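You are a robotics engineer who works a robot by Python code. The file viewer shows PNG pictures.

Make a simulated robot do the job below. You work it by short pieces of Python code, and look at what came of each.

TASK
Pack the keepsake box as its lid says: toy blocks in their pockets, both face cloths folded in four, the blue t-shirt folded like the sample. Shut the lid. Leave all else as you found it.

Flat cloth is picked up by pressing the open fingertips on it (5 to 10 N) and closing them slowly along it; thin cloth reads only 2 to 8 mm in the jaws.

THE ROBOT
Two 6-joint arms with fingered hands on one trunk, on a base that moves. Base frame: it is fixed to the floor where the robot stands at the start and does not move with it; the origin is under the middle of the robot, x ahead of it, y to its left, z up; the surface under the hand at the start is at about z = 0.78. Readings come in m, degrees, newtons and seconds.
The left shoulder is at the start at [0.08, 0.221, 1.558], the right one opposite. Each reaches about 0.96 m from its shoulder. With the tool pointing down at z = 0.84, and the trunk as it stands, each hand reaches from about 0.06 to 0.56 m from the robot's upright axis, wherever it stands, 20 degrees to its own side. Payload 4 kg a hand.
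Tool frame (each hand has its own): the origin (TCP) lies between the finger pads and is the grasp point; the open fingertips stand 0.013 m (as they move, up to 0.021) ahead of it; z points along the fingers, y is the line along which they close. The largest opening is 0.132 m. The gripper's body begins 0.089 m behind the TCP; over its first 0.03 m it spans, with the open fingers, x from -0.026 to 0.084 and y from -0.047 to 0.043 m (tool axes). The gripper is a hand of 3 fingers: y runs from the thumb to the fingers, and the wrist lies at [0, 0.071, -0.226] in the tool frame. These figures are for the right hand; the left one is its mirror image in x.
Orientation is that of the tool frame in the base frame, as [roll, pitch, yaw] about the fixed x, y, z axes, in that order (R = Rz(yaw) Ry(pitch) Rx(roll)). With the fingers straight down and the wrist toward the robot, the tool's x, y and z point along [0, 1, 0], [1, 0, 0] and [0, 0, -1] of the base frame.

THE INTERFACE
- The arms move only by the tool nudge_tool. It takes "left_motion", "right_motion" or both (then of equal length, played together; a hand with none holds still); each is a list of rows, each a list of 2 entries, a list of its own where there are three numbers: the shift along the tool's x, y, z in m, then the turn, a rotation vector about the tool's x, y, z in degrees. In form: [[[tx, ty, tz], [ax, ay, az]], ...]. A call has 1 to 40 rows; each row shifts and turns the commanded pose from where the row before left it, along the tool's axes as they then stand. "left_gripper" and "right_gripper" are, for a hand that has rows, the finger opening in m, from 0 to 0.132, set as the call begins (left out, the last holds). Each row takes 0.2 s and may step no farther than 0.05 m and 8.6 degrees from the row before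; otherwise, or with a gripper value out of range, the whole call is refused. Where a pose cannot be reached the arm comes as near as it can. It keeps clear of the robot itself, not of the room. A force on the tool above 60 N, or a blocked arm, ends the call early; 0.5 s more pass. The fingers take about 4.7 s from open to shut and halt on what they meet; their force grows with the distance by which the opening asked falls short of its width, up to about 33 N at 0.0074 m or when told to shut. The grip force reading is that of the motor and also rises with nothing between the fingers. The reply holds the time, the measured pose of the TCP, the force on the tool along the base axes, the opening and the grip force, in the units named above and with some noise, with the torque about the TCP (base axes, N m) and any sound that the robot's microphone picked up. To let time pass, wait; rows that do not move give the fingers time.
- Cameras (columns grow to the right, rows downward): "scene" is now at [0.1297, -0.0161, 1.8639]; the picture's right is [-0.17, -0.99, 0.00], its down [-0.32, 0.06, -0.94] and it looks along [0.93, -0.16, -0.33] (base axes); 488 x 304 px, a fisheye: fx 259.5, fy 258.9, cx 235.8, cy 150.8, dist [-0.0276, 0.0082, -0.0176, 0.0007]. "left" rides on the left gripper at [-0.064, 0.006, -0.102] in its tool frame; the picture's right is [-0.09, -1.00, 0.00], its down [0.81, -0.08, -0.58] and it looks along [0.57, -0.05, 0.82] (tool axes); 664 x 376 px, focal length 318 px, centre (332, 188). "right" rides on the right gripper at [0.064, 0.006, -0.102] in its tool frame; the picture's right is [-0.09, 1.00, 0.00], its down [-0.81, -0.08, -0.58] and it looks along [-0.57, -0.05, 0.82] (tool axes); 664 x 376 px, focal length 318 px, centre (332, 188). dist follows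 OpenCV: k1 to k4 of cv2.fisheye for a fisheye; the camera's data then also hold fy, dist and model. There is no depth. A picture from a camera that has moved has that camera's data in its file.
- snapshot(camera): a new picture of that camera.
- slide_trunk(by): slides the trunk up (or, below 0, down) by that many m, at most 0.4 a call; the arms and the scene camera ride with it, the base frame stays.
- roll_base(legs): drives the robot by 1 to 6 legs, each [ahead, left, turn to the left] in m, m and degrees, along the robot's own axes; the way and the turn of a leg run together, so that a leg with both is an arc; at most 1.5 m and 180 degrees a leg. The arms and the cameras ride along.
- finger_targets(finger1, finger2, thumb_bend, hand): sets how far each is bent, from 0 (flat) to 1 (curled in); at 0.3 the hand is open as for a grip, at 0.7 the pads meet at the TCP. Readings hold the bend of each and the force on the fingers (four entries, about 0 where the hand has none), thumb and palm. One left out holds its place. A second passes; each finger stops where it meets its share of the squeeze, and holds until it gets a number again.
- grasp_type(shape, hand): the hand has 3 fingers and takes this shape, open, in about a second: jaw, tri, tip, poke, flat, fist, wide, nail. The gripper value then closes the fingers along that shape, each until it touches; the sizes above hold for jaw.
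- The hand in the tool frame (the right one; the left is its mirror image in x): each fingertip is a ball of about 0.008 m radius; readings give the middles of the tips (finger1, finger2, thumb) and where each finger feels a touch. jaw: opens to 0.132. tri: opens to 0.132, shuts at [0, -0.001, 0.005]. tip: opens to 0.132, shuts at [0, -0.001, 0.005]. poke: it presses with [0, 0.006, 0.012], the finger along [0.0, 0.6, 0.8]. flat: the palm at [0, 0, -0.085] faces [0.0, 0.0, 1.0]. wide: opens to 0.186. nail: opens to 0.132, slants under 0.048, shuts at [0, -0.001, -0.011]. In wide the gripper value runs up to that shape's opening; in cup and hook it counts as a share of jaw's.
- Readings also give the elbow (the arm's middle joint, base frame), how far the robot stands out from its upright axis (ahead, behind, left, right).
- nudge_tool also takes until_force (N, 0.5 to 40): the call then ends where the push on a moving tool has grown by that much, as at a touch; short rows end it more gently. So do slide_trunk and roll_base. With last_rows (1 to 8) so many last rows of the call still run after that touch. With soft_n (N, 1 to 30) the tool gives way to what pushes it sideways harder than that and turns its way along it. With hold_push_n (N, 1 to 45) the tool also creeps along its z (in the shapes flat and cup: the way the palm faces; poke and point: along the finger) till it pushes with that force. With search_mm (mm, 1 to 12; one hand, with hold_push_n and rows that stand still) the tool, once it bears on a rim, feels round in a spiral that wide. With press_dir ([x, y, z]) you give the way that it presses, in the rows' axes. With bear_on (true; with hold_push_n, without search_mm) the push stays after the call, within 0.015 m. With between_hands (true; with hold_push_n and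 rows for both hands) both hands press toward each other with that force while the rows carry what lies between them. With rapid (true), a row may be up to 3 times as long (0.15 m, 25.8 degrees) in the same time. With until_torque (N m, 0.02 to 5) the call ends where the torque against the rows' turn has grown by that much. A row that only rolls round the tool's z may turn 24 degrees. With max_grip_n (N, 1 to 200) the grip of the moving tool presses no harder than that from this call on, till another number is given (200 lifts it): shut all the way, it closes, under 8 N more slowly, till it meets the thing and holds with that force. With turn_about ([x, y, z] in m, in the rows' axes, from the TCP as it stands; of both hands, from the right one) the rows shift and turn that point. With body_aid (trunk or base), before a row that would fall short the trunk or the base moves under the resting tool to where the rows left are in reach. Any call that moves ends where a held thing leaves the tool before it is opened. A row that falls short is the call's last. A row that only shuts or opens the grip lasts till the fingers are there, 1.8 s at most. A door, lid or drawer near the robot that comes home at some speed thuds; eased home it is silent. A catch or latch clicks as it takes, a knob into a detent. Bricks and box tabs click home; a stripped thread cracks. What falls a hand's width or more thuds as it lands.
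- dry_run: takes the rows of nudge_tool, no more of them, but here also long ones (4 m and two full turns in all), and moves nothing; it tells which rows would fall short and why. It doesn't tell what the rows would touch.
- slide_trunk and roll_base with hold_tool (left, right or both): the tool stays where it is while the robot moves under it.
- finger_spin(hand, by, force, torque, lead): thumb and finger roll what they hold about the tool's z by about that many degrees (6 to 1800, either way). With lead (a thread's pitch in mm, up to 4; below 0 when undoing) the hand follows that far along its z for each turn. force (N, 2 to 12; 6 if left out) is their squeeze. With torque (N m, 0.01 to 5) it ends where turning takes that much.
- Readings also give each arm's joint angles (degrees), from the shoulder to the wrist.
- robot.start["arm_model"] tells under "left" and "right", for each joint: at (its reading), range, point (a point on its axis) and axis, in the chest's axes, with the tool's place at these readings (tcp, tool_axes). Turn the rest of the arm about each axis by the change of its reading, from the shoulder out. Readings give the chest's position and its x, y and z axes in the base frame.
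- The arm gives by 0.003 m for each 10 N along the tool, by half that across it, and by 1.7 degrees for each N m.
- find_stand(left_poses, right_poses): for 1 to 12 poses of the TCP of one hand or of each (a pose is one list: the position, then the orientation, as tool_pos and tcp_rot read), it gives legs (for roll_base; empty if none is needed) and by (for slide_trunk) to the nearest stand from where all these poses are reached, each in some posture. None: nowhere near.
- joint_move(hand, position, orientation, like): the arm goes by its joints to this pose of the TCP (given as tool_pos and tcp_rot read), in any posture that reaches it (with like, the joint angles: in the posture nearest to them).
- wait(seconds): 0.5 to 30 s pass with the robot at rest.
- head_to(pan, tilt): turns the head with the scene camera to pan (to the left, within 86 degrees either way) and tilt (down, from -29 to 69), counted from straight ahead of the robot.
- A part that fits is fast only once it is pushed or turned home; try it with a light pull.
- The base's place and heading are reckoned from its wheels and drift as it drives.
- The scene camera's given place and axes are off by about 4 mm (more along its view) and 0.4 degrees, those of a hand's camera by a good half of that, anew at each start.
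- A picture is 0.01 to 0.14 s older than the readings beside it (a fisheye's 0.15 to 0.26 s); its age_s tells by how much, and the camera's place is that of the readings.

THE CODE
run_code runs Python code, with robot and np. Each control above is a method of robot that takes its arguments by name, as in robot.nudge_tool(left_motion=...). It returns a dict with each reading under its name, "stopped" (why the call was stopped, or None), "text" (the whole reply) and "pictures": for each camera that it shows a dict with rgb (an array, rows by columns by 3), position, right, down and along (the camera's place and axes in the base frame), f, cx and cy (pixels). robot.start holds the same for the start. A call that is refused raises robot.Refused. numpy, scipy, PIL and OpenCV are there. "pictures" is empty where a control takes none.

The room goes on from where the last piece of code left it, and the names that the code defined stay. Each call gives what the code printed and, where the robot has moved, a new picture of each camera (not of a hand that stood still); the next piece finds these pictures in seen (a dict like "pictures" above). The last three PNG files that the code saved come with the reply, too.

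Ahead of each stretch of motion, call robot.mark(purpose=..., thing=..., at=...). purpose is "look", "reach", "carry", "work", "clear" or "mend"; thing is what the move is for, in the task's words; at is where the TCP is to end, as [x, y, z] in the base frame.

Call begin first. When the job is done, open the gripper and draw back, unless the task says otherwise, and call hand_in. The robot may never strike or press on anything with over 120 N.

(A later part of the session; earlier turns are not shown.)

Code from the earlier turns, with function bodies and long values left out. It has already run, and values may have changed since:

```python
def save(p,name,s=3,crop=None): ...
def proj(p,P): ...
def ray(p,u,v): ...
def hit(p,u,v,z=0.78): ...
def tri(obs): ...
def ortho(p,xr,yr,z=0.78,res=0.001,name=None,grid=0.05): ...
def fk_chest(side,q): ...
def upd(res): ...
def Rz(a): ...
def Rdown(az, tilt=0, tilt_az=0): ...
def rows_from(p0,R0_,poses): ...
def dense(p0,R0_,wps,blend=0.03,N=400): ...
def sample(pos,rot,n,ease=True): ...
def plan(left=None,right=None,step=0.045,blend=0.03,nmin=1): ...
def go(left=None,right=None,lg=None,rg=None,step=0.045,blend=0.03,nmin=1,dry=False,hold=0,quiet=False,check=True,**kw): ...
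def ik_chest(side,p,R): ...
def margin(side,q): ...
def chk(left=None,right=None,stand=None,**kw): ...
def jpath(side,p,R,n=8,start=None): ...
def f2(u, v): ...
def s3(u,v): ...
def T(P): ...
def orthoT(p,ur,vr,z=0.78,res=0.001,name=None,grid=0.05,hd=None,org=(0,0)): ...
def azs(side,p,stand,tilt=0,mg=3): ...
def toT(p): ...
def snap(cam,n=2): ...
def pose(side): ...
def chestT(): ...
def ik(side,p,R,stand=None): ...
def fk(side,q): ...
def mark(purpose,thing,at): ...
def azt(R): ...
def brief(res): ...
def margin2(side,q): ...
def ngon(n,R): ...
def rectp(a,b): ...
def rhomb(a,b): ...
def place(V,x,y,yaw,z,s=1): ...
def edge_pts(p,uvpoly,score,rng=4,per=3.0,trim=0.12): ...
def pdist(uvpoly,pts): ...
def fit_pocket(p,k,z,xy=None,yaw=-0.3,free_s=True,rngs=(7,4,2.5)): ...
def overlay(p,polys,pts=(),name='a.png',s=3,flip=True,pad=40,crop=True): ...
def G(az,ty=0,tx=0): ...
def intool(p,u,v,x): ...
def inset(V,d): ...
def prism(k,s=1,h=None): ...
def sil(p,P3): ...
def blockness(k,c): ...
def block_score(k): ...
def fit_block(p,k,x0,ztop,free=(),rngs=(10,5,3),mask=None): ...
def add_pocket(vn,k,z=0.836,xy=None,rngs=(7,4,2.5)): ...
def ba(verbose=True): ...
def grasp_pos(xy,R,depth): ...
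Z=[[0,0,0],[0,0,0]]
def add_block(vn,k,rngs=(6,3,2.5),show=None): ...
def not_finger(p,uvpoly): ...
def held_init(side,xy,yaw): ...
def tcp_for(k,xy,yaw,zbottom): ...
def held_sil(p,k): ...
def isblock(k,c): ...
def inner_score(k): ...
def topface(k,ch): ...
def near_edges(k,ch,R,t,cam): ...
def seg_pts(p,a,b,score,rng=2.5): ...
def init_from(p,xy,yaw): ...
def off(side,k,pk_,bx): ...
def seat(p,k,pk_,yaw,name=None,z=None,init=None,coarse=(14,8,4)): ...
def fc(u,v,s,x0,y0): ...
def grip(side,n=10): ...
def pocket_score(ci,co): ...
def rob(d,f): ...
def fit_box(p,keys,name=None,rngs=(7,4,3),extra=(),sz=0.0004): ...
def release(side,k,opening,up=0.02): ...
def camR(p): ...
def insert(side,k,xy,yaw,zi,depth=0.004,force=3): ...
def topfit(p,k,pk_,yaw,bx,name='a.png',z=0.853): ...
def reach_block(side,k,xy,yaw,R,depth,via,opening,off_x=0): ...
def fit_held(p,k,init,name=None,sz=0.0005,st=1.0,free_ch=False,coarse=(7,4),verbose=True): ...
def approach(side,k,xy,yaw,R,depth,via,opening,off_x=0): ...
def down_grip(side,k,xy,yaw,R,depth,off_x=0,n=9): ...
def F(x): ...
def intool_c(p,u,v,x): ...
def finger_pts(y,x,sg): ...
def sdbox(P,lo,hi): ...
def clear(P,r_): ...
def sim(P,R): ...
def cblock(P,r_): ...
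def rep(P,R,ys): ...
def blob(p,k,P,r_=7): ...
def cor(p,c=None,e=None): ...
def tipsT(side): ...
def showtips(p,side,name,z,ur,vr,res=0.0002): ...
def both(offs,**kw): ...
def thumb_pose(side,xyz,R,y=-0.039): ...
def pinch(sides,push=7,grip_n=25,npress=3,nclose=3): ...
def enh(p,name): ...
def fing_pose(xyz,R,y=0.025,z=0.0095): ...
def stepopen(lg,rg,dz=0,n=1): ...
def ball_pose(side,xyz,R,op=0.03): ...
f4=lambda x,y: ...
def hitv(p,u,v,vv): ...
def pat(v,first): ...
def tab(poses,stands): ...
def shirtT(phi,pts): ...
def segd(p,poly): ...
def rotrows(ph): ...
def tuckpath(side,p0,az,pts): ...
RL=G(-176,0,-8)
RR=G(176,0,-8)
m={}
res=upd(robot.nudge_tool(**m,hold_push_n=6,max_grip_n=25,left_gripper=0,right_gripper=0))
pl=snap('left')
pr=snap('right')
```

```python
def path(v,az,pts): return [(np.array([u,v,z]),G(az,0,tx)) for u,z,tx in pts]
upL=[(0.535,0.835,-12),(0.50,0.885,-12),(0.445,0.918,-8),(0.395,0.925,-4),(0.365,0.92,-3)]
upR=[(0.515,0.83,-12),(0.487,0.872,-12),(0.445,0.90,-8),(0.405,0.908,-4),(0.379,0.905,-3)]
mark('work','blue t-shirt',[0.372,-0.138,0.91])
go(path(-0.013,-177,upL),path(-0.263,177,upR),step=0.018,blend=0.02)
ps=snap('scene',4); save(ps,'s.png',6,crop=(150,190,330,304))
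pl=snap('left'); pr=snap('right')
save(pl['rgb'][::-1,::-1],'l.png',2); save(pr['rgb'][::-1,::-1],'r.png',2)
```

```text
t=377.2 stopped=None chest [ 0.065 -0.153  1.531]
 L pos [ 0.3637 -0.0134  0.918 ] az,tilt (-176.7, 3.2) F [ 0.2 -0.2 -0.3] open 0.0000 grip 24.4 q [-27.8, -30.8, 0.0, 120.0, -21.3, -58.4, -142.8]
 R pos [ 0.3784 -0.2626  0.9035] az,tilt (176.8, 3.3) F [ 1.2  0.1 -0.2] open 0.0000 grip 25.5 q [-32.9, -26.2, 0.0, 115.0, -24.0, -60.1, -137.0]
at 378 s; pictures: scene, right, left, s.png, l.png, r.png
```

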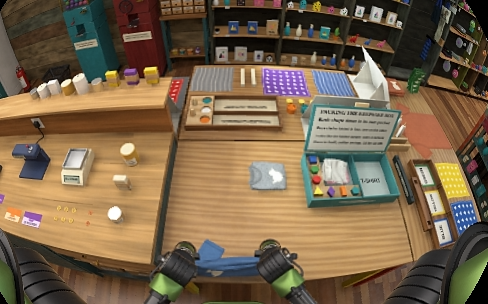

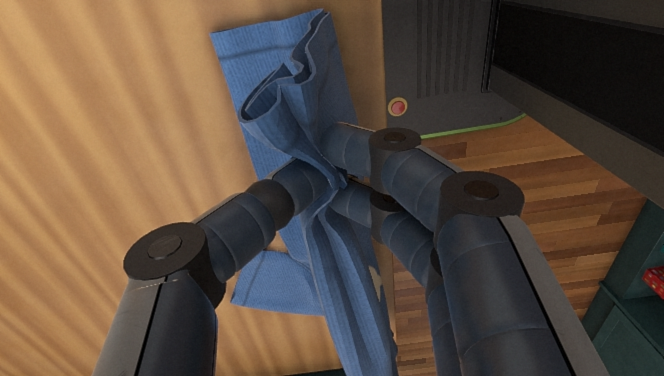

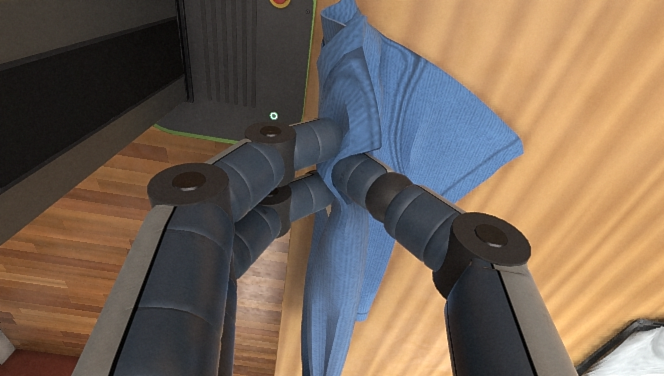

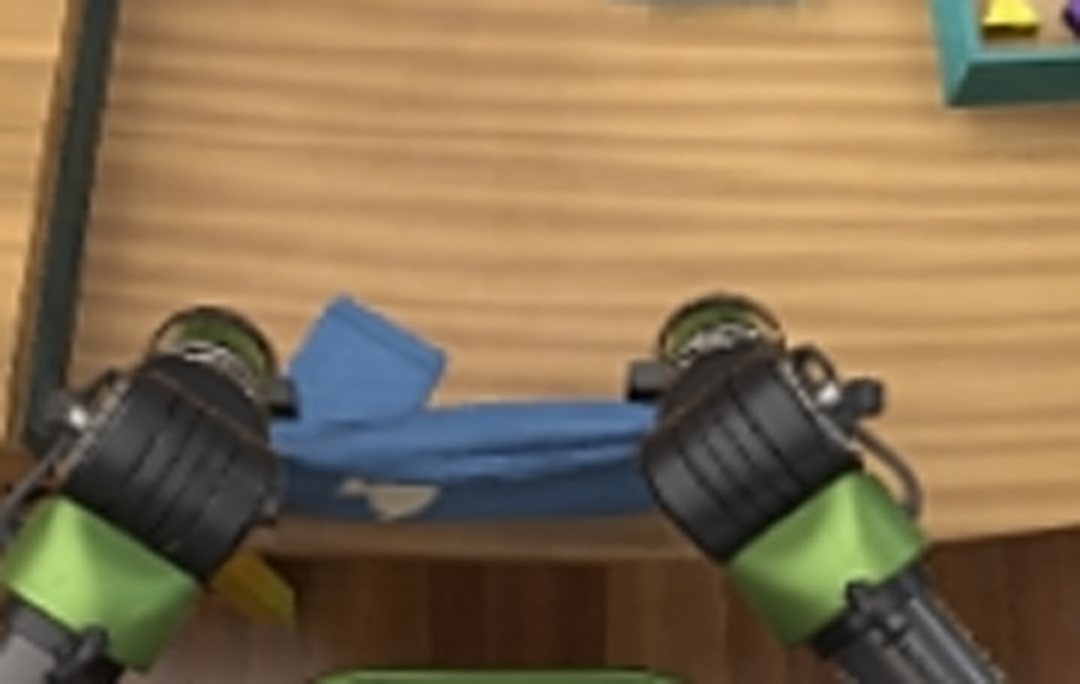

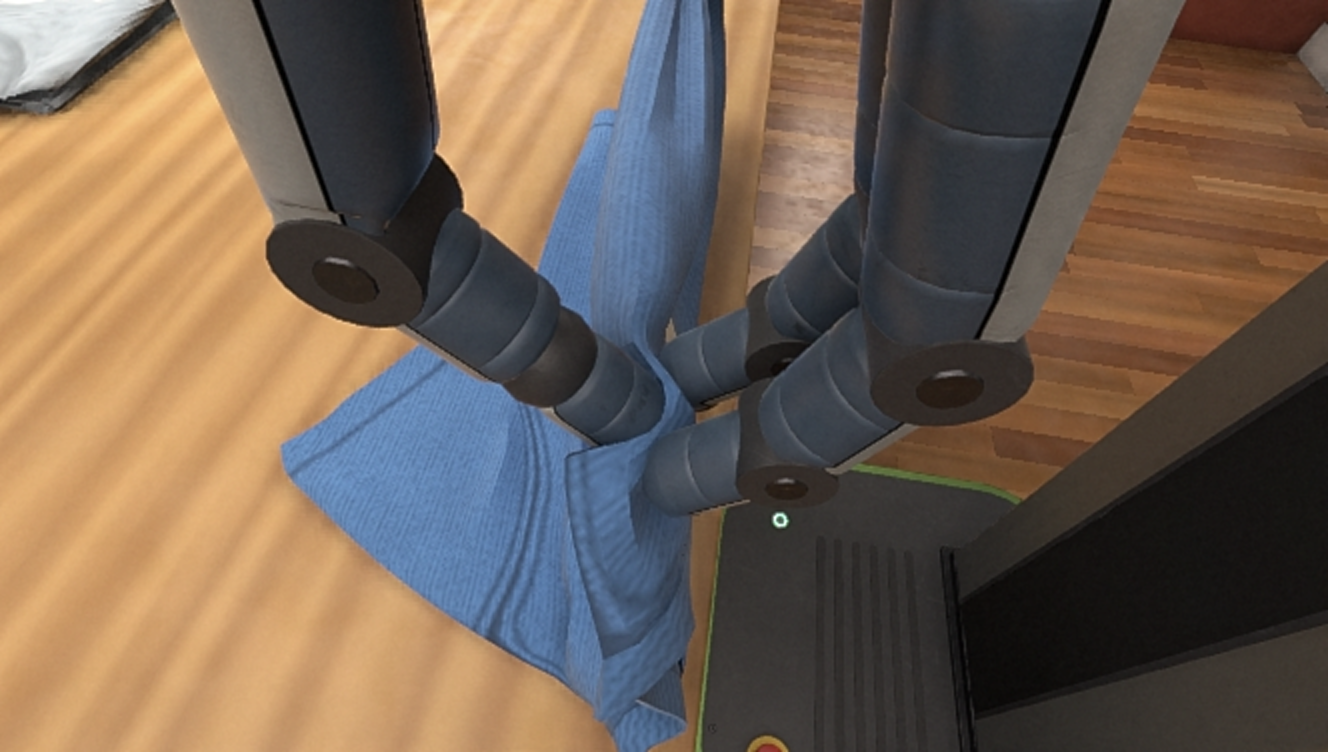

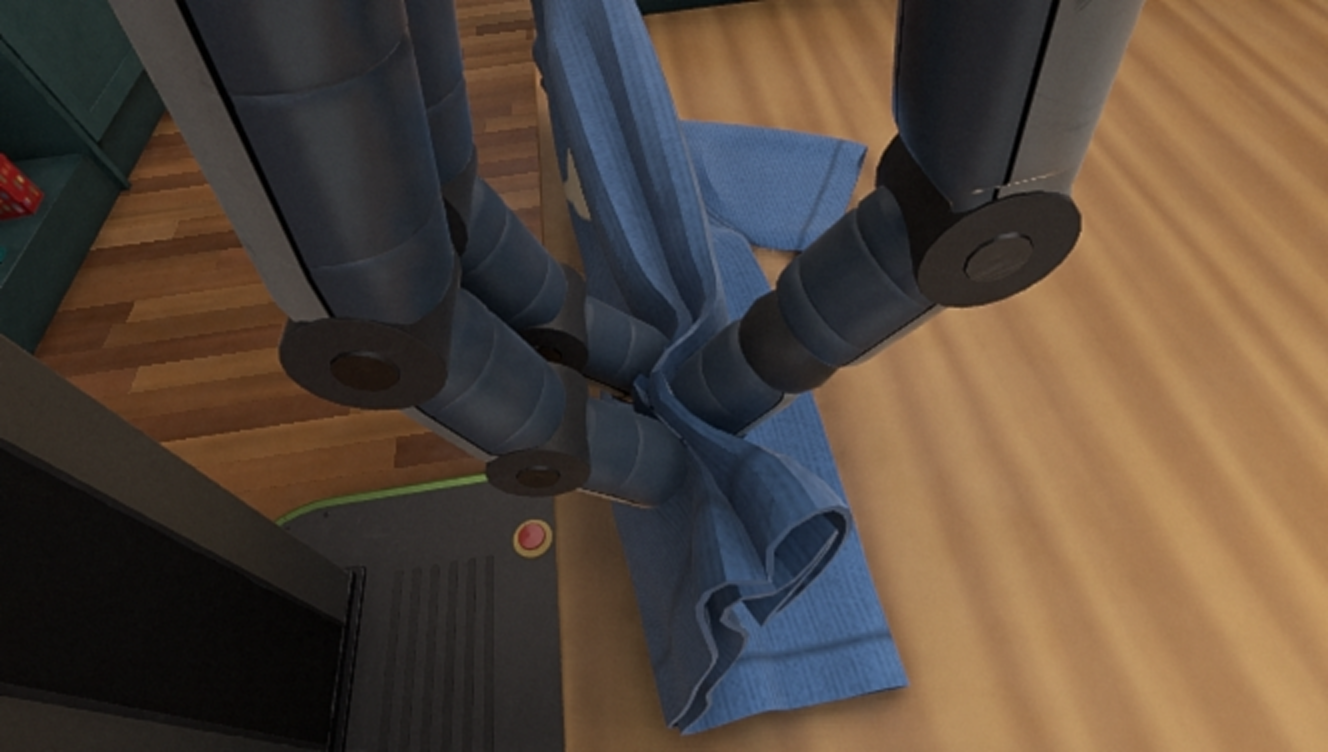

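```python
ortho(cor(pl),(0.30,0.56),(-0.34,0.08),0.785,0.0004,'l.png',0.02)
ortho(cor(pr),(0.30,0.56),(-0.34,0.08),0.785,0.0004,'r.png',0.02)
ortho(cor(ps),(0.30,0.56),(-0.34,0.08),0.788,0.0004,'s.png',0.02)
```

```text
at 378 s; pictures: l.png, r.png, s.png
```

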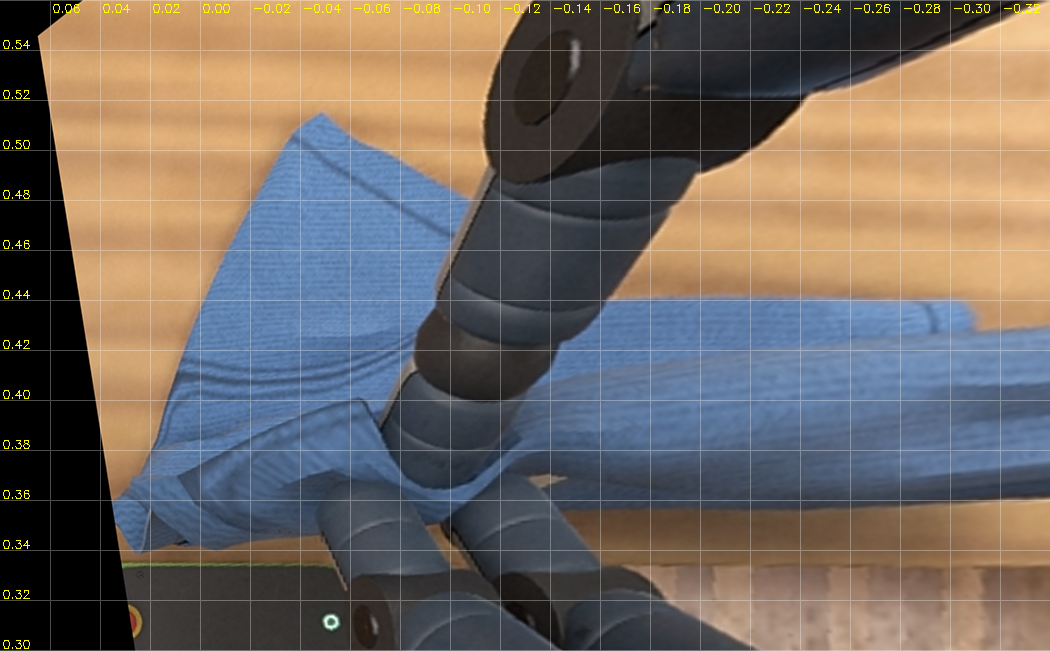

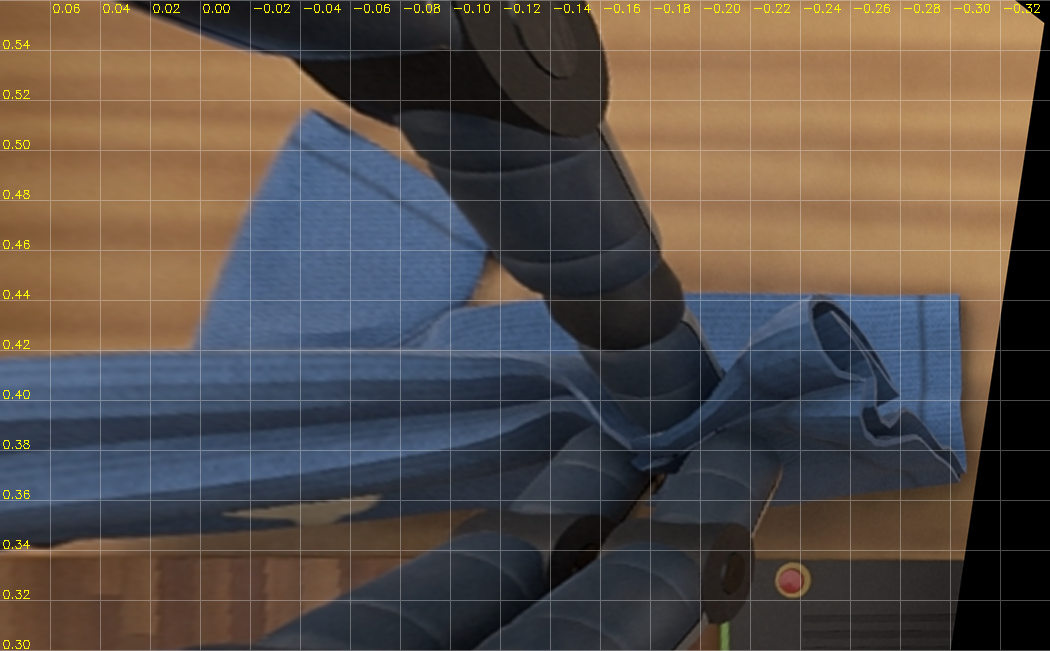

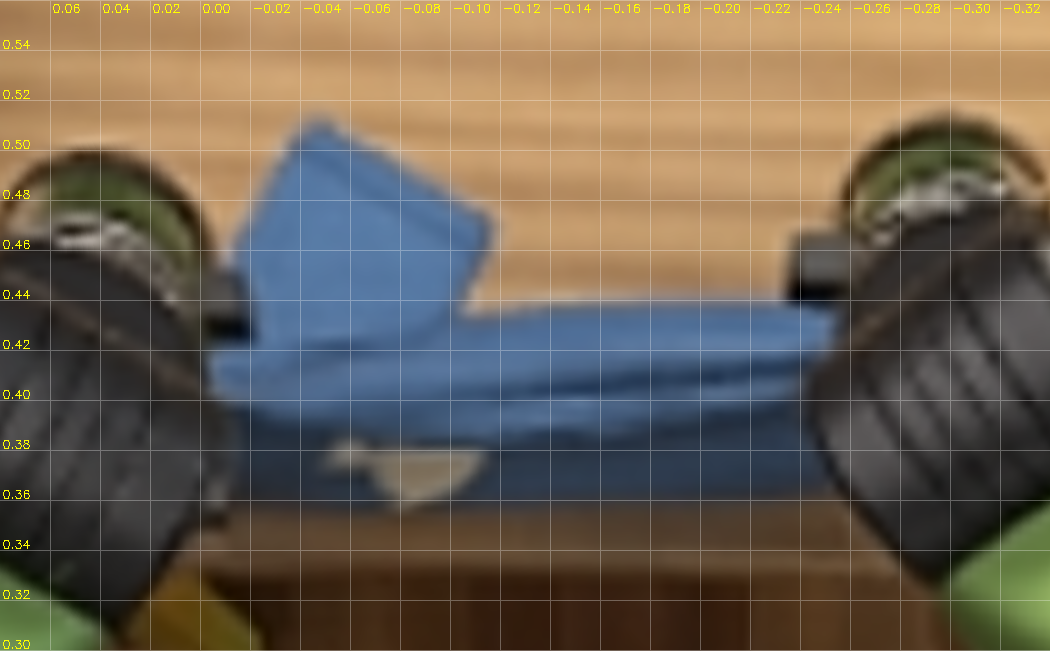

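```python
dL=[(0.40,0.915,-5),(0.44,0.893,-14),(0.47,0.862,-24),(0.49,0.828,-32),(0.499,0.808,-35)]
dR=[(0.41,0.897,-5),(0.443,0.877,-14),(0.468,0.852,-24),(0.486,0.825,-32),(0.494,0.807,-35)]
mark('work','blue t-shirt',[0.497,-0.138,0.808])
go(path(-0.013,-177,dL),path(-0.263,177,dR),step=0.014,blend=0.02)
ps=snap('scene',4); ortho(cor(ps),(0.30,0.66),(-0.40,0.15),0.788,0.0005,'s.png',0.05)
pl=snap('left'); pr=snap('right')
save(pl['rgb'][::-1,::-1],'l.png',2); save(pr['rgb'][::-1,::-1],'r.png',2)
```

```text
t=382.0 stopped=None chest [ 0.068 -0.153  1.531]
 L pos [ 0.4999 -0.0131  0.8085] az,tilt (-176.9, 34.9) F [1.1 0.9 1. ] open 0.0000 grip 25.2 q [-10.7, 12.3, 0.0, 60.4, -1.8, -67.7, -166.1]
 R pos [ 0.4946 -0.2638  0.8073] az,tilt (177.1, 34.5) F [1.8 0.6 1. ] open 0.0000 grip 25.0 q [-14.3, 12.0, 0.0, 60.7, -2.0, -67.4, -162.1]
at 382 s; pictures: scene, right, left, s.png, l.png, r.png
```

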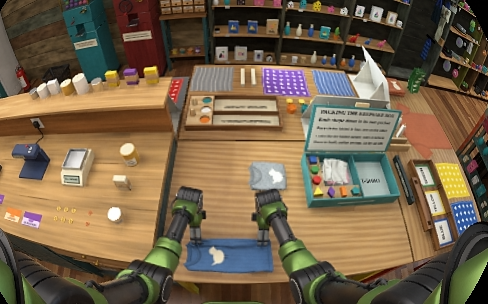

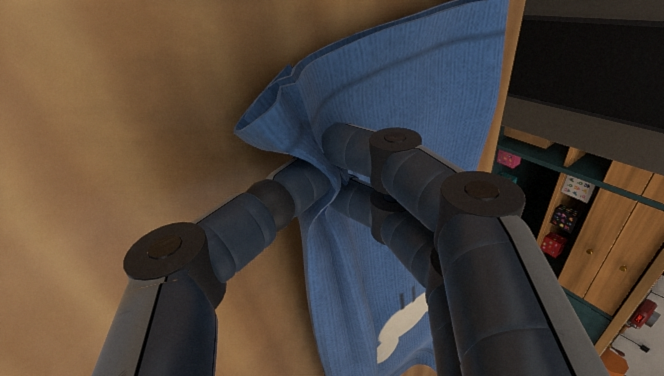

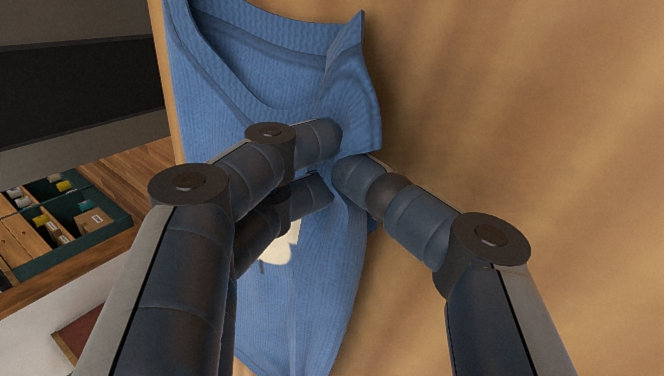

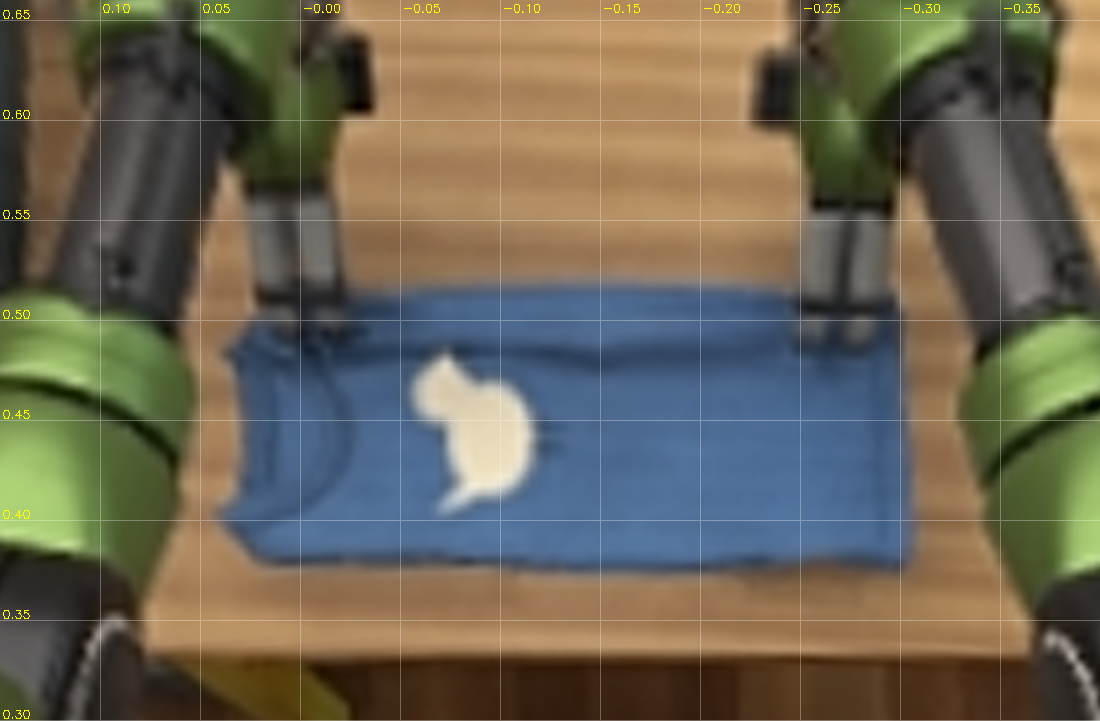

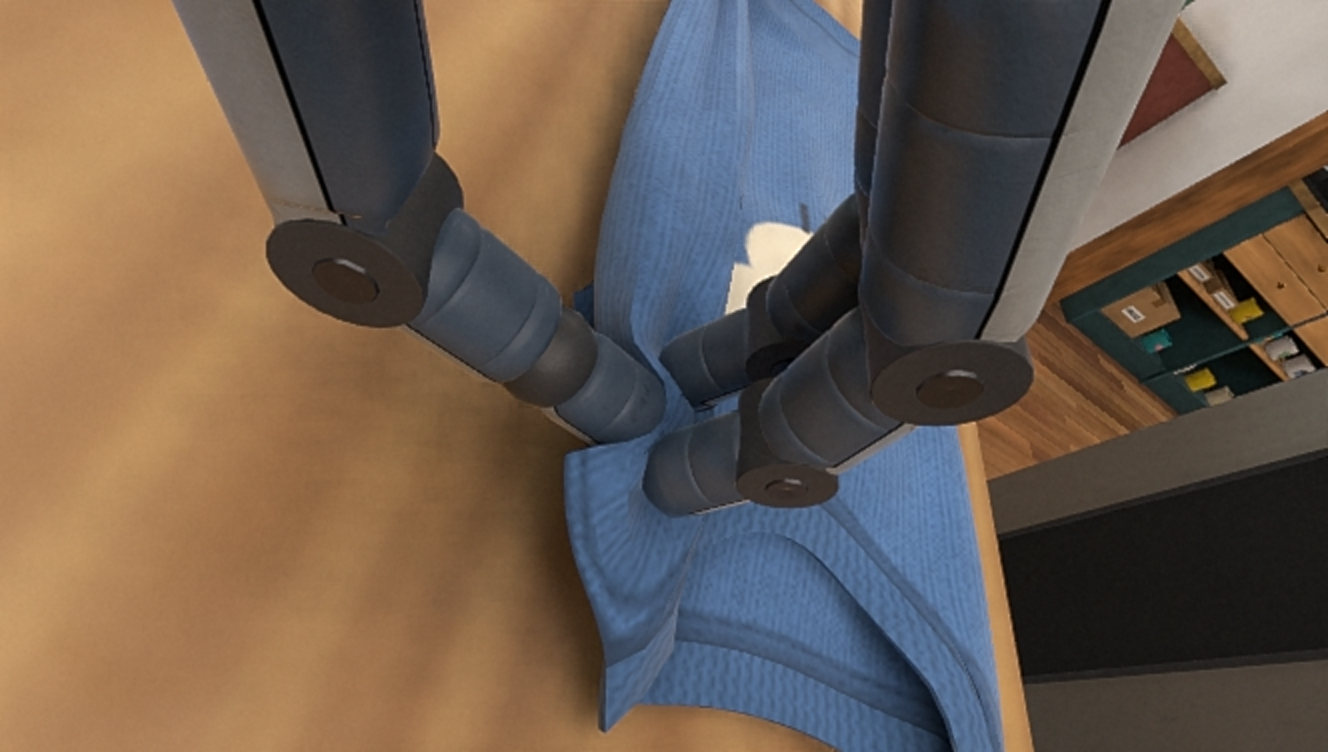

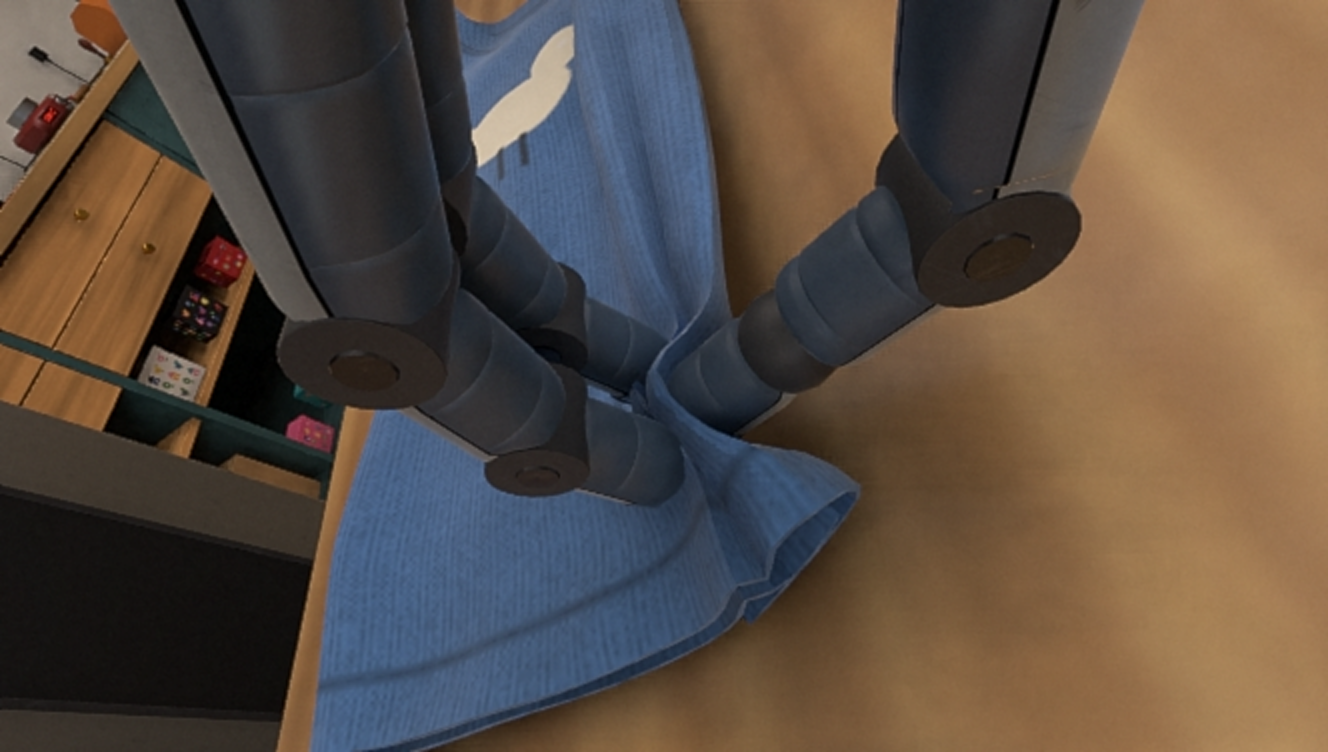

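```python
for s in ('left','right'):
    print([(j['range']) for j in robot.start['arm_model'][s]['joints']] if 'joints' in robot.start['arm_model'][s] else robot.start['arm_model'][s])
def q_(side,p,R,st=None):
    q=ik(side,np.array(p),R,st); return None if q is None else (int(margin(side,q)),q.round(0).tolist())
for z in (0.80,0.90,0.99):
    for az in (75,90,110,130,150,160):
        a=np.radians(az-90); d=0.045*np.array([np.cos(a),np.sin(a),0]); c=np.array([0.457,-0.135,z])
        print(z,az,q_('left',c+d,G(az,8,0)),q_('right',c-d,G(az,-8,0)))
```

```text
{'at': [-0.03, 38.47, 0.0, 37.83, -0.01, -115.95, -0.12], 'range': [[-107.0, 107.0], [-66.0, 124.0], [0.0, 0.0], [2.0, 147.0], [-164.0, 164.0], [-115.0, 115.0], [-172.0, 172.0]], 'point': [[0.074, 0.2208, 0.104], [0.0744, 0.2208, 0.0004], [0.1447, 0.2208, -0.0874], [0.3384, 0.2207, -0.2686], [0.4359, 0.2206, -0.3311], [0.6621, 0.2205, -0.3854], [0.6176, 0.2205, -0.4394]], 'axis': [[-0.0036, 0.0, 1.0], [-0.0006, -1.0, 0.0], [0.0, 0.0, 0.0], [-0.0006, -1.0, 0.0], [-0.9724, 0.0006, 0.2334], [-0.0006, -1.0, -0.0001], [0.6354, -0.0005, 0.7722]], 'slides': [False, False, False, False, False, False, False], 'tcp': [0.5935, 0.2204, -0.6116], 'tool_axes': [[0.0022, 1.0, -0.0012], [1.0, -0.0022, 0.0096], [0.0096, -0.0012, -1.0]]}
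{'at': [0.0, 38.76, 0.0, 37.34, -0.01, -115.94, 0.02], 'range': [[-107.0, 107.0], [-66.0, 124.0], [0.0, 0.0], [2.0, 147.0], [-164.0, 164.0], [-115.0, 115.0], [-172.0, 172.0]], 'point': [[0.074, -0.2208, 0.104], [0.0744, -0.2208, 0.0004], [0.1451, -0.2208, -0.0871], [0.3397, -0.2208, -0.2673], [0.4371, -0.2208, -0.3301], [0.663, -0.2208, -0.3851], [0.6184, -0.2208, -0.439]], 'axis': [[0.0036, 0.0, -1.0], [0.0, -1.0, 0.0], [0.0, 0.0, 0.0], [0.0, -1.0, 0.0], [0.9716, 0.0, -0.2367], [0.0, -1.0, 0.0002], [-0.6379, -0.0002, -0.7701]], 'slides': [False, False, False, False, False, False, False], 'tcp': [0.5938, -0.2209, -0.6112], 'tool_axes': [[0.0002, 1.0, -0.0004], [1.0, -0.0002, 0.0064], [0.0064, -0.0004, -1.0]]}
0.8 75 (37, [-21.0, 14.0, 0.0, 56.0, 42.0, -77.0, 86.0]) (9, [-51.0, 10.0, 0.0, 61.0, -22.0, -106.0, -20.0])
0.8 90 (44, [-19.0, 10.0, 0.0, 62.0, 43.0, -70.0, 97.0]) (13, [-52.0, 6.0, 0.0, 67.0, -29.0, -101.0, -33.0])
0.8 110 (55, [-17.0, 4.0, 0.0, 69.0, 42.0, -59.0, 112.0]) (23, [-52.0, -0.0, 0.0, 74.0, -37.0, -91.0, -50.0])
0.8 130 (41, [-17.0, -2.0, 0.0, 76.0, 37.0, -48.0, 131.0]) (37, [-49.0, -5.0, 0.0, 79.0, -42.0, -78.0, -67.0])
0.8 150 (13, [-19.0, -7.0, 0.0, 81.0, 22.0, -37.0, 159.0]) (53, [-44.0, -9.0, 0.0, 82.0, -42.0, -61.0, -86.0])
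0.8 160 (-6, [-21.0, -9.0, 0.0, 83.0, 10.0, -34.0, 178.0]) (56, [-40.0, -10.0, 0.0, 83.0, -40.0, -53.0, -98.0])
0.9 75 (23, [-21.0, 9.0, 0.0, 80.0, 41.0, -92.0, 99.0]) (-7, [-51.0, 6.0, 0.0, 84.0, -25.0, -123.0, -28.0])
0.9 90 (30, [-19.0, 5.0, 0.0, 85.0, 40.0, -84.0, 109.0]) (-1, [-52.0, 1.0, 0.0, 89.0, -32.0, -117.0, -43.0])
0.9 110 (41, [-17.0, -0.0, 0.0, 91.0, 37.0, -73.0, 124.0]) (9, [-52.0, -4.0, 0.0, 95.0, -39.0, -105.0, -61.0])
0.9 130 (29, [-17.0, -6.0, 0.0, 97.0, 30.0, -62.0, 143.0]) (24, [-49.0, -9.0, 0.0, 100.0, -41.0, -91.0, -79.0])
0.9 150 (5, [-19.0, -11.0, 0.0, 102.0, 16.0, -53.0, 167.0]) (40, [-44.0, -12.0, 0.0, 103.0, -38.0, -74.0, -98.0])
0.9 160 (-6, [-21.0, -13.0, 0.0, 104.0, 7.0, -50.0, -178.0]) (43, [-40.0, -13.0, 0.0, 104.0, -34.0, -66.0, -109.0])
0.99 75 (11, [-21.0, 9.0, 0.0, 95.0, 42.0, -103.0, 109.0]) (-21, [-51.0, 6.0, 0.0, 99.0, -31.0, -136.0, -37.0])
0.99 90 (19, [-19.0, 5.0, 0.0, 100.0, 40.0, -95.0, 119.0]) (-14, [-52.0, 2.0, 0.0, 104.0, -38.0, -129.0, -53.0])
0.99 110 (29, [-17.0, 0.0, 0.0, 106.0, 35.0, -85.0, 133.0]) (-1, [-52.0, -4.0, 0.0, 110.0, -42.0, -117.0, -71.0])
0.99 130 (21, [-17.0, -5.0, 0.0, 111.0, 27.0, -76.0, 150.0]) (13, [-49.0, -8.0, 0.0, 114.0, -42.0, -102.0, -89.0])
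0.99 150 (0, [-19.0, -10.0, 0.0, 116.0, 14.0, -68.0, 171.0]) (28, [-44.0, -12.0, 0.0, 118.0, -36.0, -86.0, -107.0])
0.99 160 (-4, [-21.0, -13.0, 0.0, 118.0, 6.0, -65.0, -176.0]) (28, [-41.0, -13.0, 0.0, 119.0, -31.0, -79.0, -118.0])
at 382 s; pictures: none, as the robot has not moved
```

```python
mark('clear','blue t-shirt',[0.535,-0.138,0.87])
stepopen(0.016,0.016,0.004,2)
PL,_=pose('left'); PR,_=pose('right')
wl=[(PL+[0.022,0,0.012],G(-177,0,-35)),(PL+[0.033,0,0.04],G(-177,0,-28)),(PL+[0.03,0.0,0.07],G(-177,0,-12))]
wr=[(PR+[0.022,0,0.012],G(177,0,-35)),(PR+[0.033,0,0.04],G(175,0,-28)),(PR+[0.03,0,0.07],G(160,0,-12))]
go(wl,wr,step=0.016,blend=0.012)
ps=snap('scene',4); ortho(cor(ps),(0.30,0.66),(-0.40,0.15),0.788,0.0005,'s.png',0.05)
pl=snap('left'); pr=snap('right')
ortho(cor(pl),(0.34,0.60),(-0.34,0.08),0.788,0.0004,'l.png',0.02)
ortho(cor(pr),(0.34,0.60),(-0.34,0.08),0.788,0.0004,'r.png',0.02)
```

```text
t=383.0 stopped=None chest [ 0.068 -0.153  1.531]
 L pos [ 0.4998 -0.0129  0.8121] az,tilt (-176.9, 34.9) F [0.3 0.1 0.1] open 0.0161 grip 0.1 q [-10.7, 12.0, 0.0, 61.6, -1.8, -68.5, -166.1]
 R pos [ 0.4947 -0.2636  0.8107] az,tilt (177.1, 34.5) F [2.7 0.4 0.9] open 0.0177 grip 0.0 q [-14.3, 11.7, 0.0, 61.7, -2.0, -68.1, -162.1]
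None
[[0.4819, -0.0014, 0.8168], [0.4844, -0.0259, 0.8164], [0.5124, -0.0122, 0.7985]] [[0.4774, -0.2751, 0.8163], [0.4787, -0.2515, 0.8166], [0.5075, -0.264, 0.7971]] [0.0, 0.0, 0.1, 0.0, 0.0, 0.0] [0.0, 0.0, 0.1, 0.1, 0.0, 0.1]
t=386.1 stopped=None chest [ 0.067 -0.153  1.531]
 L pos [ 0.5295 -0.0126  0.8819] az,tilt (-177.0, 12.2) F [ 0.3 -0.9 -0.5] open 0.0161 grip 0.0 q [-12.6, -1.4, 0.0, 91.5, -7.6, -63.2, -162.6]
 R pos [ 0.5252 -0.263   0.8808] az,tilt (160.0, 12.2) F [ 0.8 -0.4  0. ] open 0.0167 grip 0.0 q [-18.2, -0.3, 0.0, 90.1, -18.2, -68.4, -138.2]
at 386 s; pictures: scene, right, left, s.png, l.png, r.png
```

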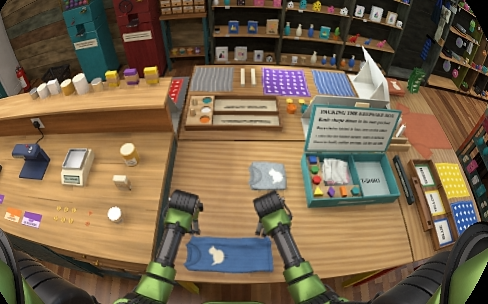

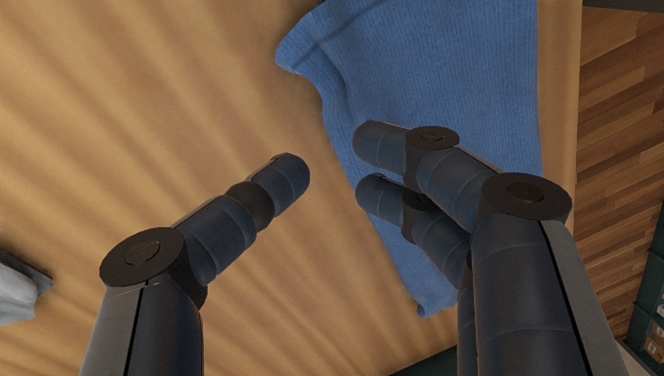

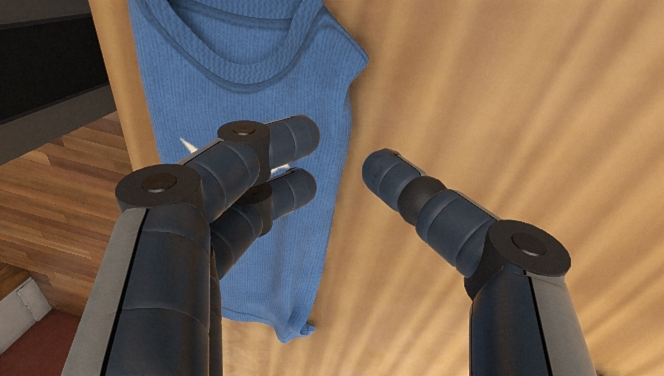

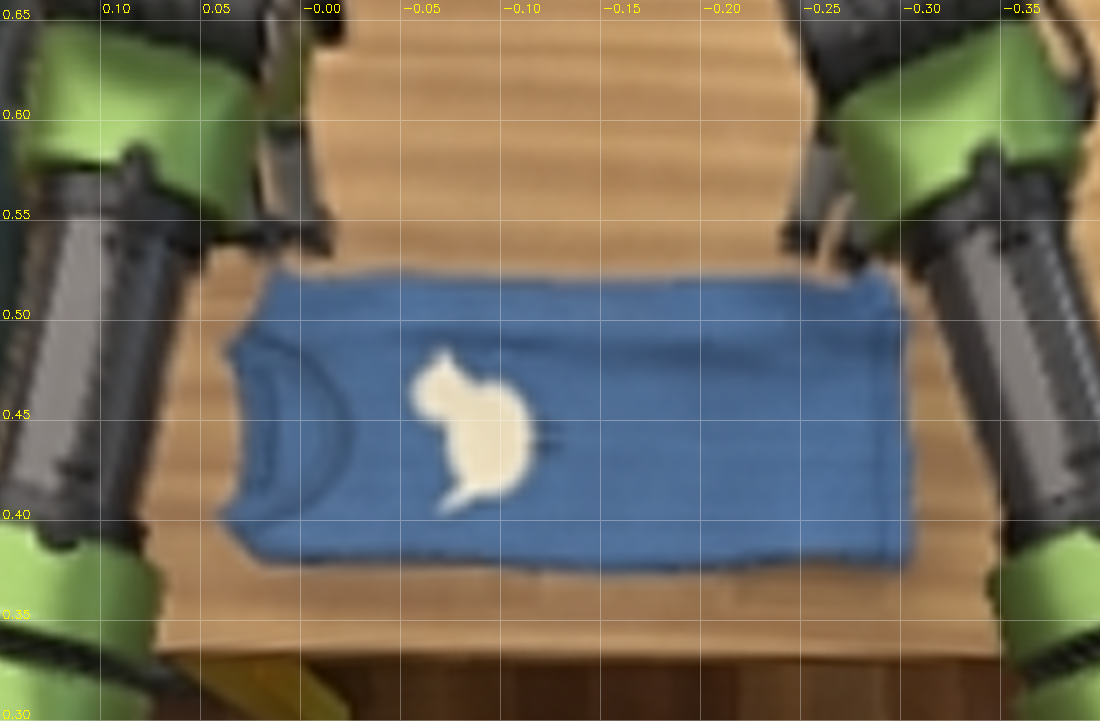

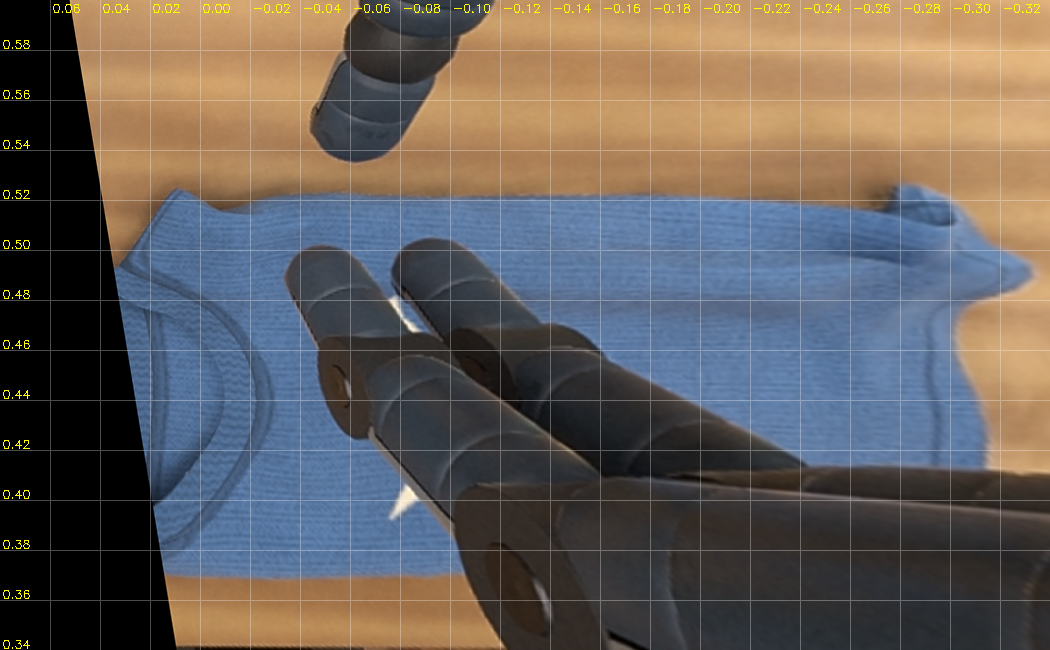

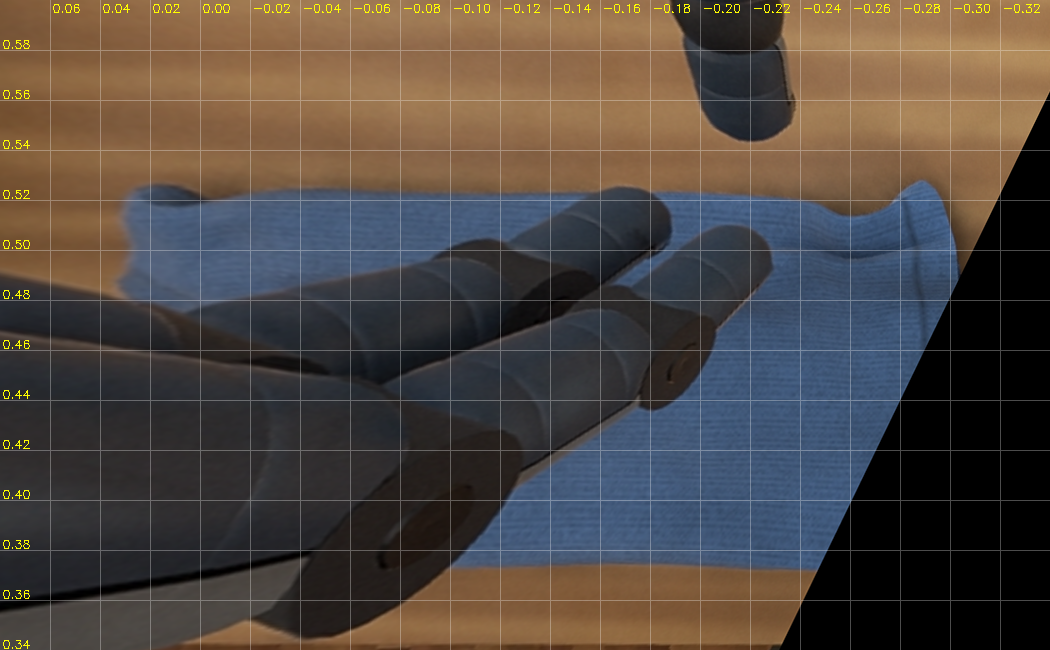

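```python
def rotpose(th,azl=-177,azr=0):
    C=np.array([0.448+0.087*np.sin(np.radians(min(th,70)/70*90)),-0.134,0.80]); d=np.array([-np.sin(np.radians(th)),np.cos(np.radians(th)),0])
    return (C+0.109*d,G(azl+th)),(C-0.121*d,G(azr+th))
for th in (0,15,30,45,60,75,90):
    l,r=rotpose(th); print(th,q_('left',*l),q_('right',*r))
for z in (0.82,0.85,0.88):
    for az in (90,45,20,0): print(z,az,q_('right',[0.46,-0.256,z],G(az)))
def longrows(side,ws):
    P,R=pose(side); return rows_from(P,R,ws)
ths=[0,15,30,45,60,75,90]
L=[(np.array([0.49,-0.02,0.865]),G(-177)),(np.array([0.46,-0.025,0.84]),G(-177))]+[rotpose(t)[0] for t in ths]
Rr=[(np.array([0.49,-0.26,0.865]),G(100)),(np.array([0.46,-0.255,0.84]),G(30))]+[rotpose(t)[1] for t in ths]
print(robot.dry_run(left_motion=longrows('left',L),right_motion=longrows('right',Rr))['text'])
```

```text
0 (32, [-22.0, -15.0, 0.0, 89.0, -26.0, -39.0, -140.0]) (3, [-17.0, 6.0, 0.0, 66.0, 12.0, -111.0, 18.0])
15 (52, [-26.0, -13.0, 0.0, 87.0, -36.0, -49.0, -117.0]) (6, [-18.0, 18.0, 0.0, 50.0, 2.0, -108.0, 3.0])
30 (54, [-31.0, -11.0, 0.0, 85.0, -41.0, -61.0, -100.0]) (18, [-19.0, 36.0, 0.0, 20.0, -7.0, -95.0, -9.0])
45 (41, [-35.0, -7.0, 0.0, 81.0, -42.0, -73.0, -85.0]) None
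60 (30, [-38.0, -3.0, 0.0, 77.0, -39.0, -85.0, -71.0]) None
75 (19, [-42.0, 1.0, 0.0, 72.0, -34.0, -95.0, -57.0]) None
90 (12, [-43.0, 7.0, 0.0, 66.0, -27.0, -102.0, -42.0]) None
0.82 90 (16, [-30.0, 1.0, 0.0, 76.0, -34.0, -99.0, -58.0])
0.82 45 (1, [-24.0, 7.0, 0.0, 70.0, -14.0, -114.0, -22.0])
0.82 20 (-1, [-20.0, 7.0, 0.0, 68.0, 0.0, -116.0, 0.0])
0.82 0 (0, [-17.0, 7.0, 0.0, 69.0, 12.0, -115.0, 18.0])
0.85 90 (11, [-30.0, -1.0, 0.0, 83.0, -35.0, -103.0, -61.0])
0.85 45 (-4, [-24.0, 5.0, 0.0, 77.0, -15.0, -119.0, -23.0])
0.85 20 (-6, [-20.0, 6.0, 0.0, 76.0, 0.0, -122.0, 0.0])
0.85 0 (-5, [-17.0, 5.0, 0.0, 76.0, 12.0, -120.0, 19.0])
0.88 90 (7, [-30.0, -1.0, 0.0, 89.0, -35.0, -107.0, -64.0])
0.88 45 (-9, [-24.0, 4.0, 0.0, 83.0, -16.0, -124.0, -25.0])
0.88 20 (-12, [-20.0, 5.0, 0.0, 82.0, 0.0, -127.0, 0.0])
0.88 0 (-10, [-17.0, 4.0, 0.0, 83.0, 13.0, -125.0, 21.0])
right hand would fall short: row 2, 3, 6, 7, 8, 9 (row 2: joint 5 at its end (1 is at the shoulder); short by 0.016 m and 28.0 degrees; the last pose is in reach with the trunk moved by -0.1 m; with body_aid the robot looks for a place from which the rows are in reach)
left fingertips at the last pose, as now bent (base frame): [[0.441, -0.011, 0.794], [0.464, -0.002, 0.795], [0.44, 0.025, 0.796]]
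right fingertips at the last pose, as now bent (base frame): [[0.648, 0.092, 0.795], [0.671, 0.099, 0.795], [0.67, 0.064, 0.796]]
at 386 s; pictures: scene
```

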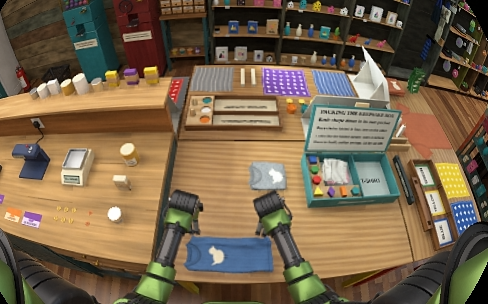

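```python
def frame(th,TH,Cf):
    s=np.sin(min(th/TH*1.15,1)*np.pi/2); t=th/TH
    C=np.array([0.448+(Cf[0]-0.448)*s,-0.134+(Cf[1]+0.134)*t,0.80]); a=np.radians(th)
    return C,np.array([-np.sin(a),np.cos(a),0]),np.array([np.cos(a),np.sin(a),0])   # centre, toward collar, toward far side
def rotpose(th,TH,Cf,dl,al=-177,rl=0.125,rr=0.085,orr=0.016):
    C,d,e=frame(th,TH,Cf)
    return (C+rl*d,G(al+th)),(C-rr*d+orr*e,G(90+dl+th))
def waist(TH,Cf,ty=8,z=0.80,sk=0):
    C,d,e=frame(TH,TH,Cf); C=C.copy(); C[2]=z
    return (C+0.047*e,G(90+TH+sk,ty)),(C-0.043*e,G(90+TH,-ty))
for Cf,TH,dl in (((0.525,-0.134),80,20),((0.525,-0.16),77,22),((0.525,-0.19),74,22),((0.525,-0.134),85,12)):
    l,r=rotpose(TH,TH,Cf,dl); wl,wr=waist(TH,Cf)
    print(Cf,TH,dl,'\n end',q_('left',*l),q_('right',*r),'\n waist',q_('left',*wl),q_('right',*wr))
    ths=np.linspace(0,TH,7)
    L=[(np.array([0.48,-0.012,0.86]),G(-177))]+[rotpose(t,TH,Cf,dl)[0] for t in ths]
    Rr=[(np.array([0.49,-0.24,0.86]),G(130))]+[rotpose(t,TH,Cf,dl)[1] for t in ths]
    up=np.array([0,0,0.04])
    L+=[(l[0]+up,l[1]),(wl[0]+up,wl[1]),wl]; Rr+=[(r[0]+up,r[1]),(wr[0]+up,wr[1]),wr]
    print(robot.dry_run(left_motion=longrows('left',L),right_motion=longrows('right',Rr))['text'].split('left fingertips')[0])
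```

```text
(0.525, -0.134) 80 20 
 end (15, [-45.0, -0.0, 0.0, 74.0, -31.0, -99.0, -50.0]) (28, [-30.0, 19.0, 0.0, 49.0, -24.0, -32.0, -144.0]) 
 waist (3, [-19.0, -1.0, 0.0, 75.0, 1.0, -33.0, -169.0]) (52, [-31.0, -1.0, 0.0, 75.0, -31.0, -42.0, -119.0])
left hand would fall short: row 8, 9, 10 (row 8: the arm would meet the other arm; short by 0.02 m and 10.0 degrees; another posture of the arm reaches the last pose; with body_aid the robot looks for a place from which the rows are in reach)
right hand would fall short: row 10 (row 10: the arm would meet the other arm; short by 0.102 m and 22.0 degrees; another posture of the arm reaches the last pose; with body_aid the robot looks for a place from which the rows are in reach)

(0.525, -0.16) 77 22 
 end (16, [-47.0, 2.0, 0.0, 72.0, -31.0, -99.0, -51.0]) (23, [-26.0, 16.0, 0.0, 53.0, -21.0, -32.0, -149.0]) 
 waist (3, [-22.0, 1.0, 0.0, 73.0, 0.0, -33.0, -168.0]) (52, [-28.0, -3.0, 0.0, 77.0, -31.0, -42.0, -119.0])
left hand would fall short: row 8, 9, 10 (row 8: the arm would meet the other arm; short by 0.022 m and 8.0 degrees; another posture of the arm reaches the last pose; with body_aid the robot looks for a place from which the rows are in reach)
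right hand would fall short: row 10 (row 10: the arm would meet the other arm; short by 0.101 m and 23.0 degrees; another posture of the arm reaches the last pose; with body_aid the robot looks for a place from which the rows are in reach)

(0.525, -0.19) 74 22 
 end (16, [-50.0, 4.0, 0.0, 69.0, -31.0, -98.0, -51.0]) (21, [-23.0, 13.0, 0.0, 57.0, -20.0, -33.0, -150.0]) 
 waist (4, [-26.0, 3.0, 0.0, 70.0, -0.0, -32.0, -167.0]) (51, [-24.0, -5.0, 0.0, 79.0, -30.0, -41.0, -120.0])
left hand would fall short: row 8, 9, 10 (row 8: the arm would meet the other arm; short by 0.028 m and 9.0 degrees; another posture of the arm reaches the last pose; with body_aid the robot looks for a place from which the rows are in reach)
right hand would fall short: row 10 (row 10: the arm would meet the other arm; short by 0.1 m and 22.0 degrees; another posture of the arm reaches the last pose; with body_aid the robot looks for a place from which the rows are in reach)

(0.525, -0.134) 85 12 
 end (12, [-46.0, 2.0, 0.0, 72.0, -28.0, -102.0, -45.0]) (35, [-31.0, 20.0, 0.0, 47.0, -28.0, -33.0, -137.0]) 
 waist (14, [-20.0, -2.0, 0.0, 76.0, -7.0, -33.0, -158.0]) (44, [-29.0, -1.0, 0.0, 74.0, -26.0, -39.0, -128.0])
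left hand would fall short: row 8 (row 8: the arm would meet the other arm; short by 0.025 m and 12.0 degrees; another posture of the arm reaches the last pose; with body_aid the robot looks for a place from which the rows are in reach)
right hand would fall short: row 8 (row 8: the arm would meet the other arm; short by 0.017 m and 11.0 degrees; another posture of the arm reaches the last pose; with body_aid the robot looks for a place from which the rows are in reach)
at 386 s; pictures: scene
```

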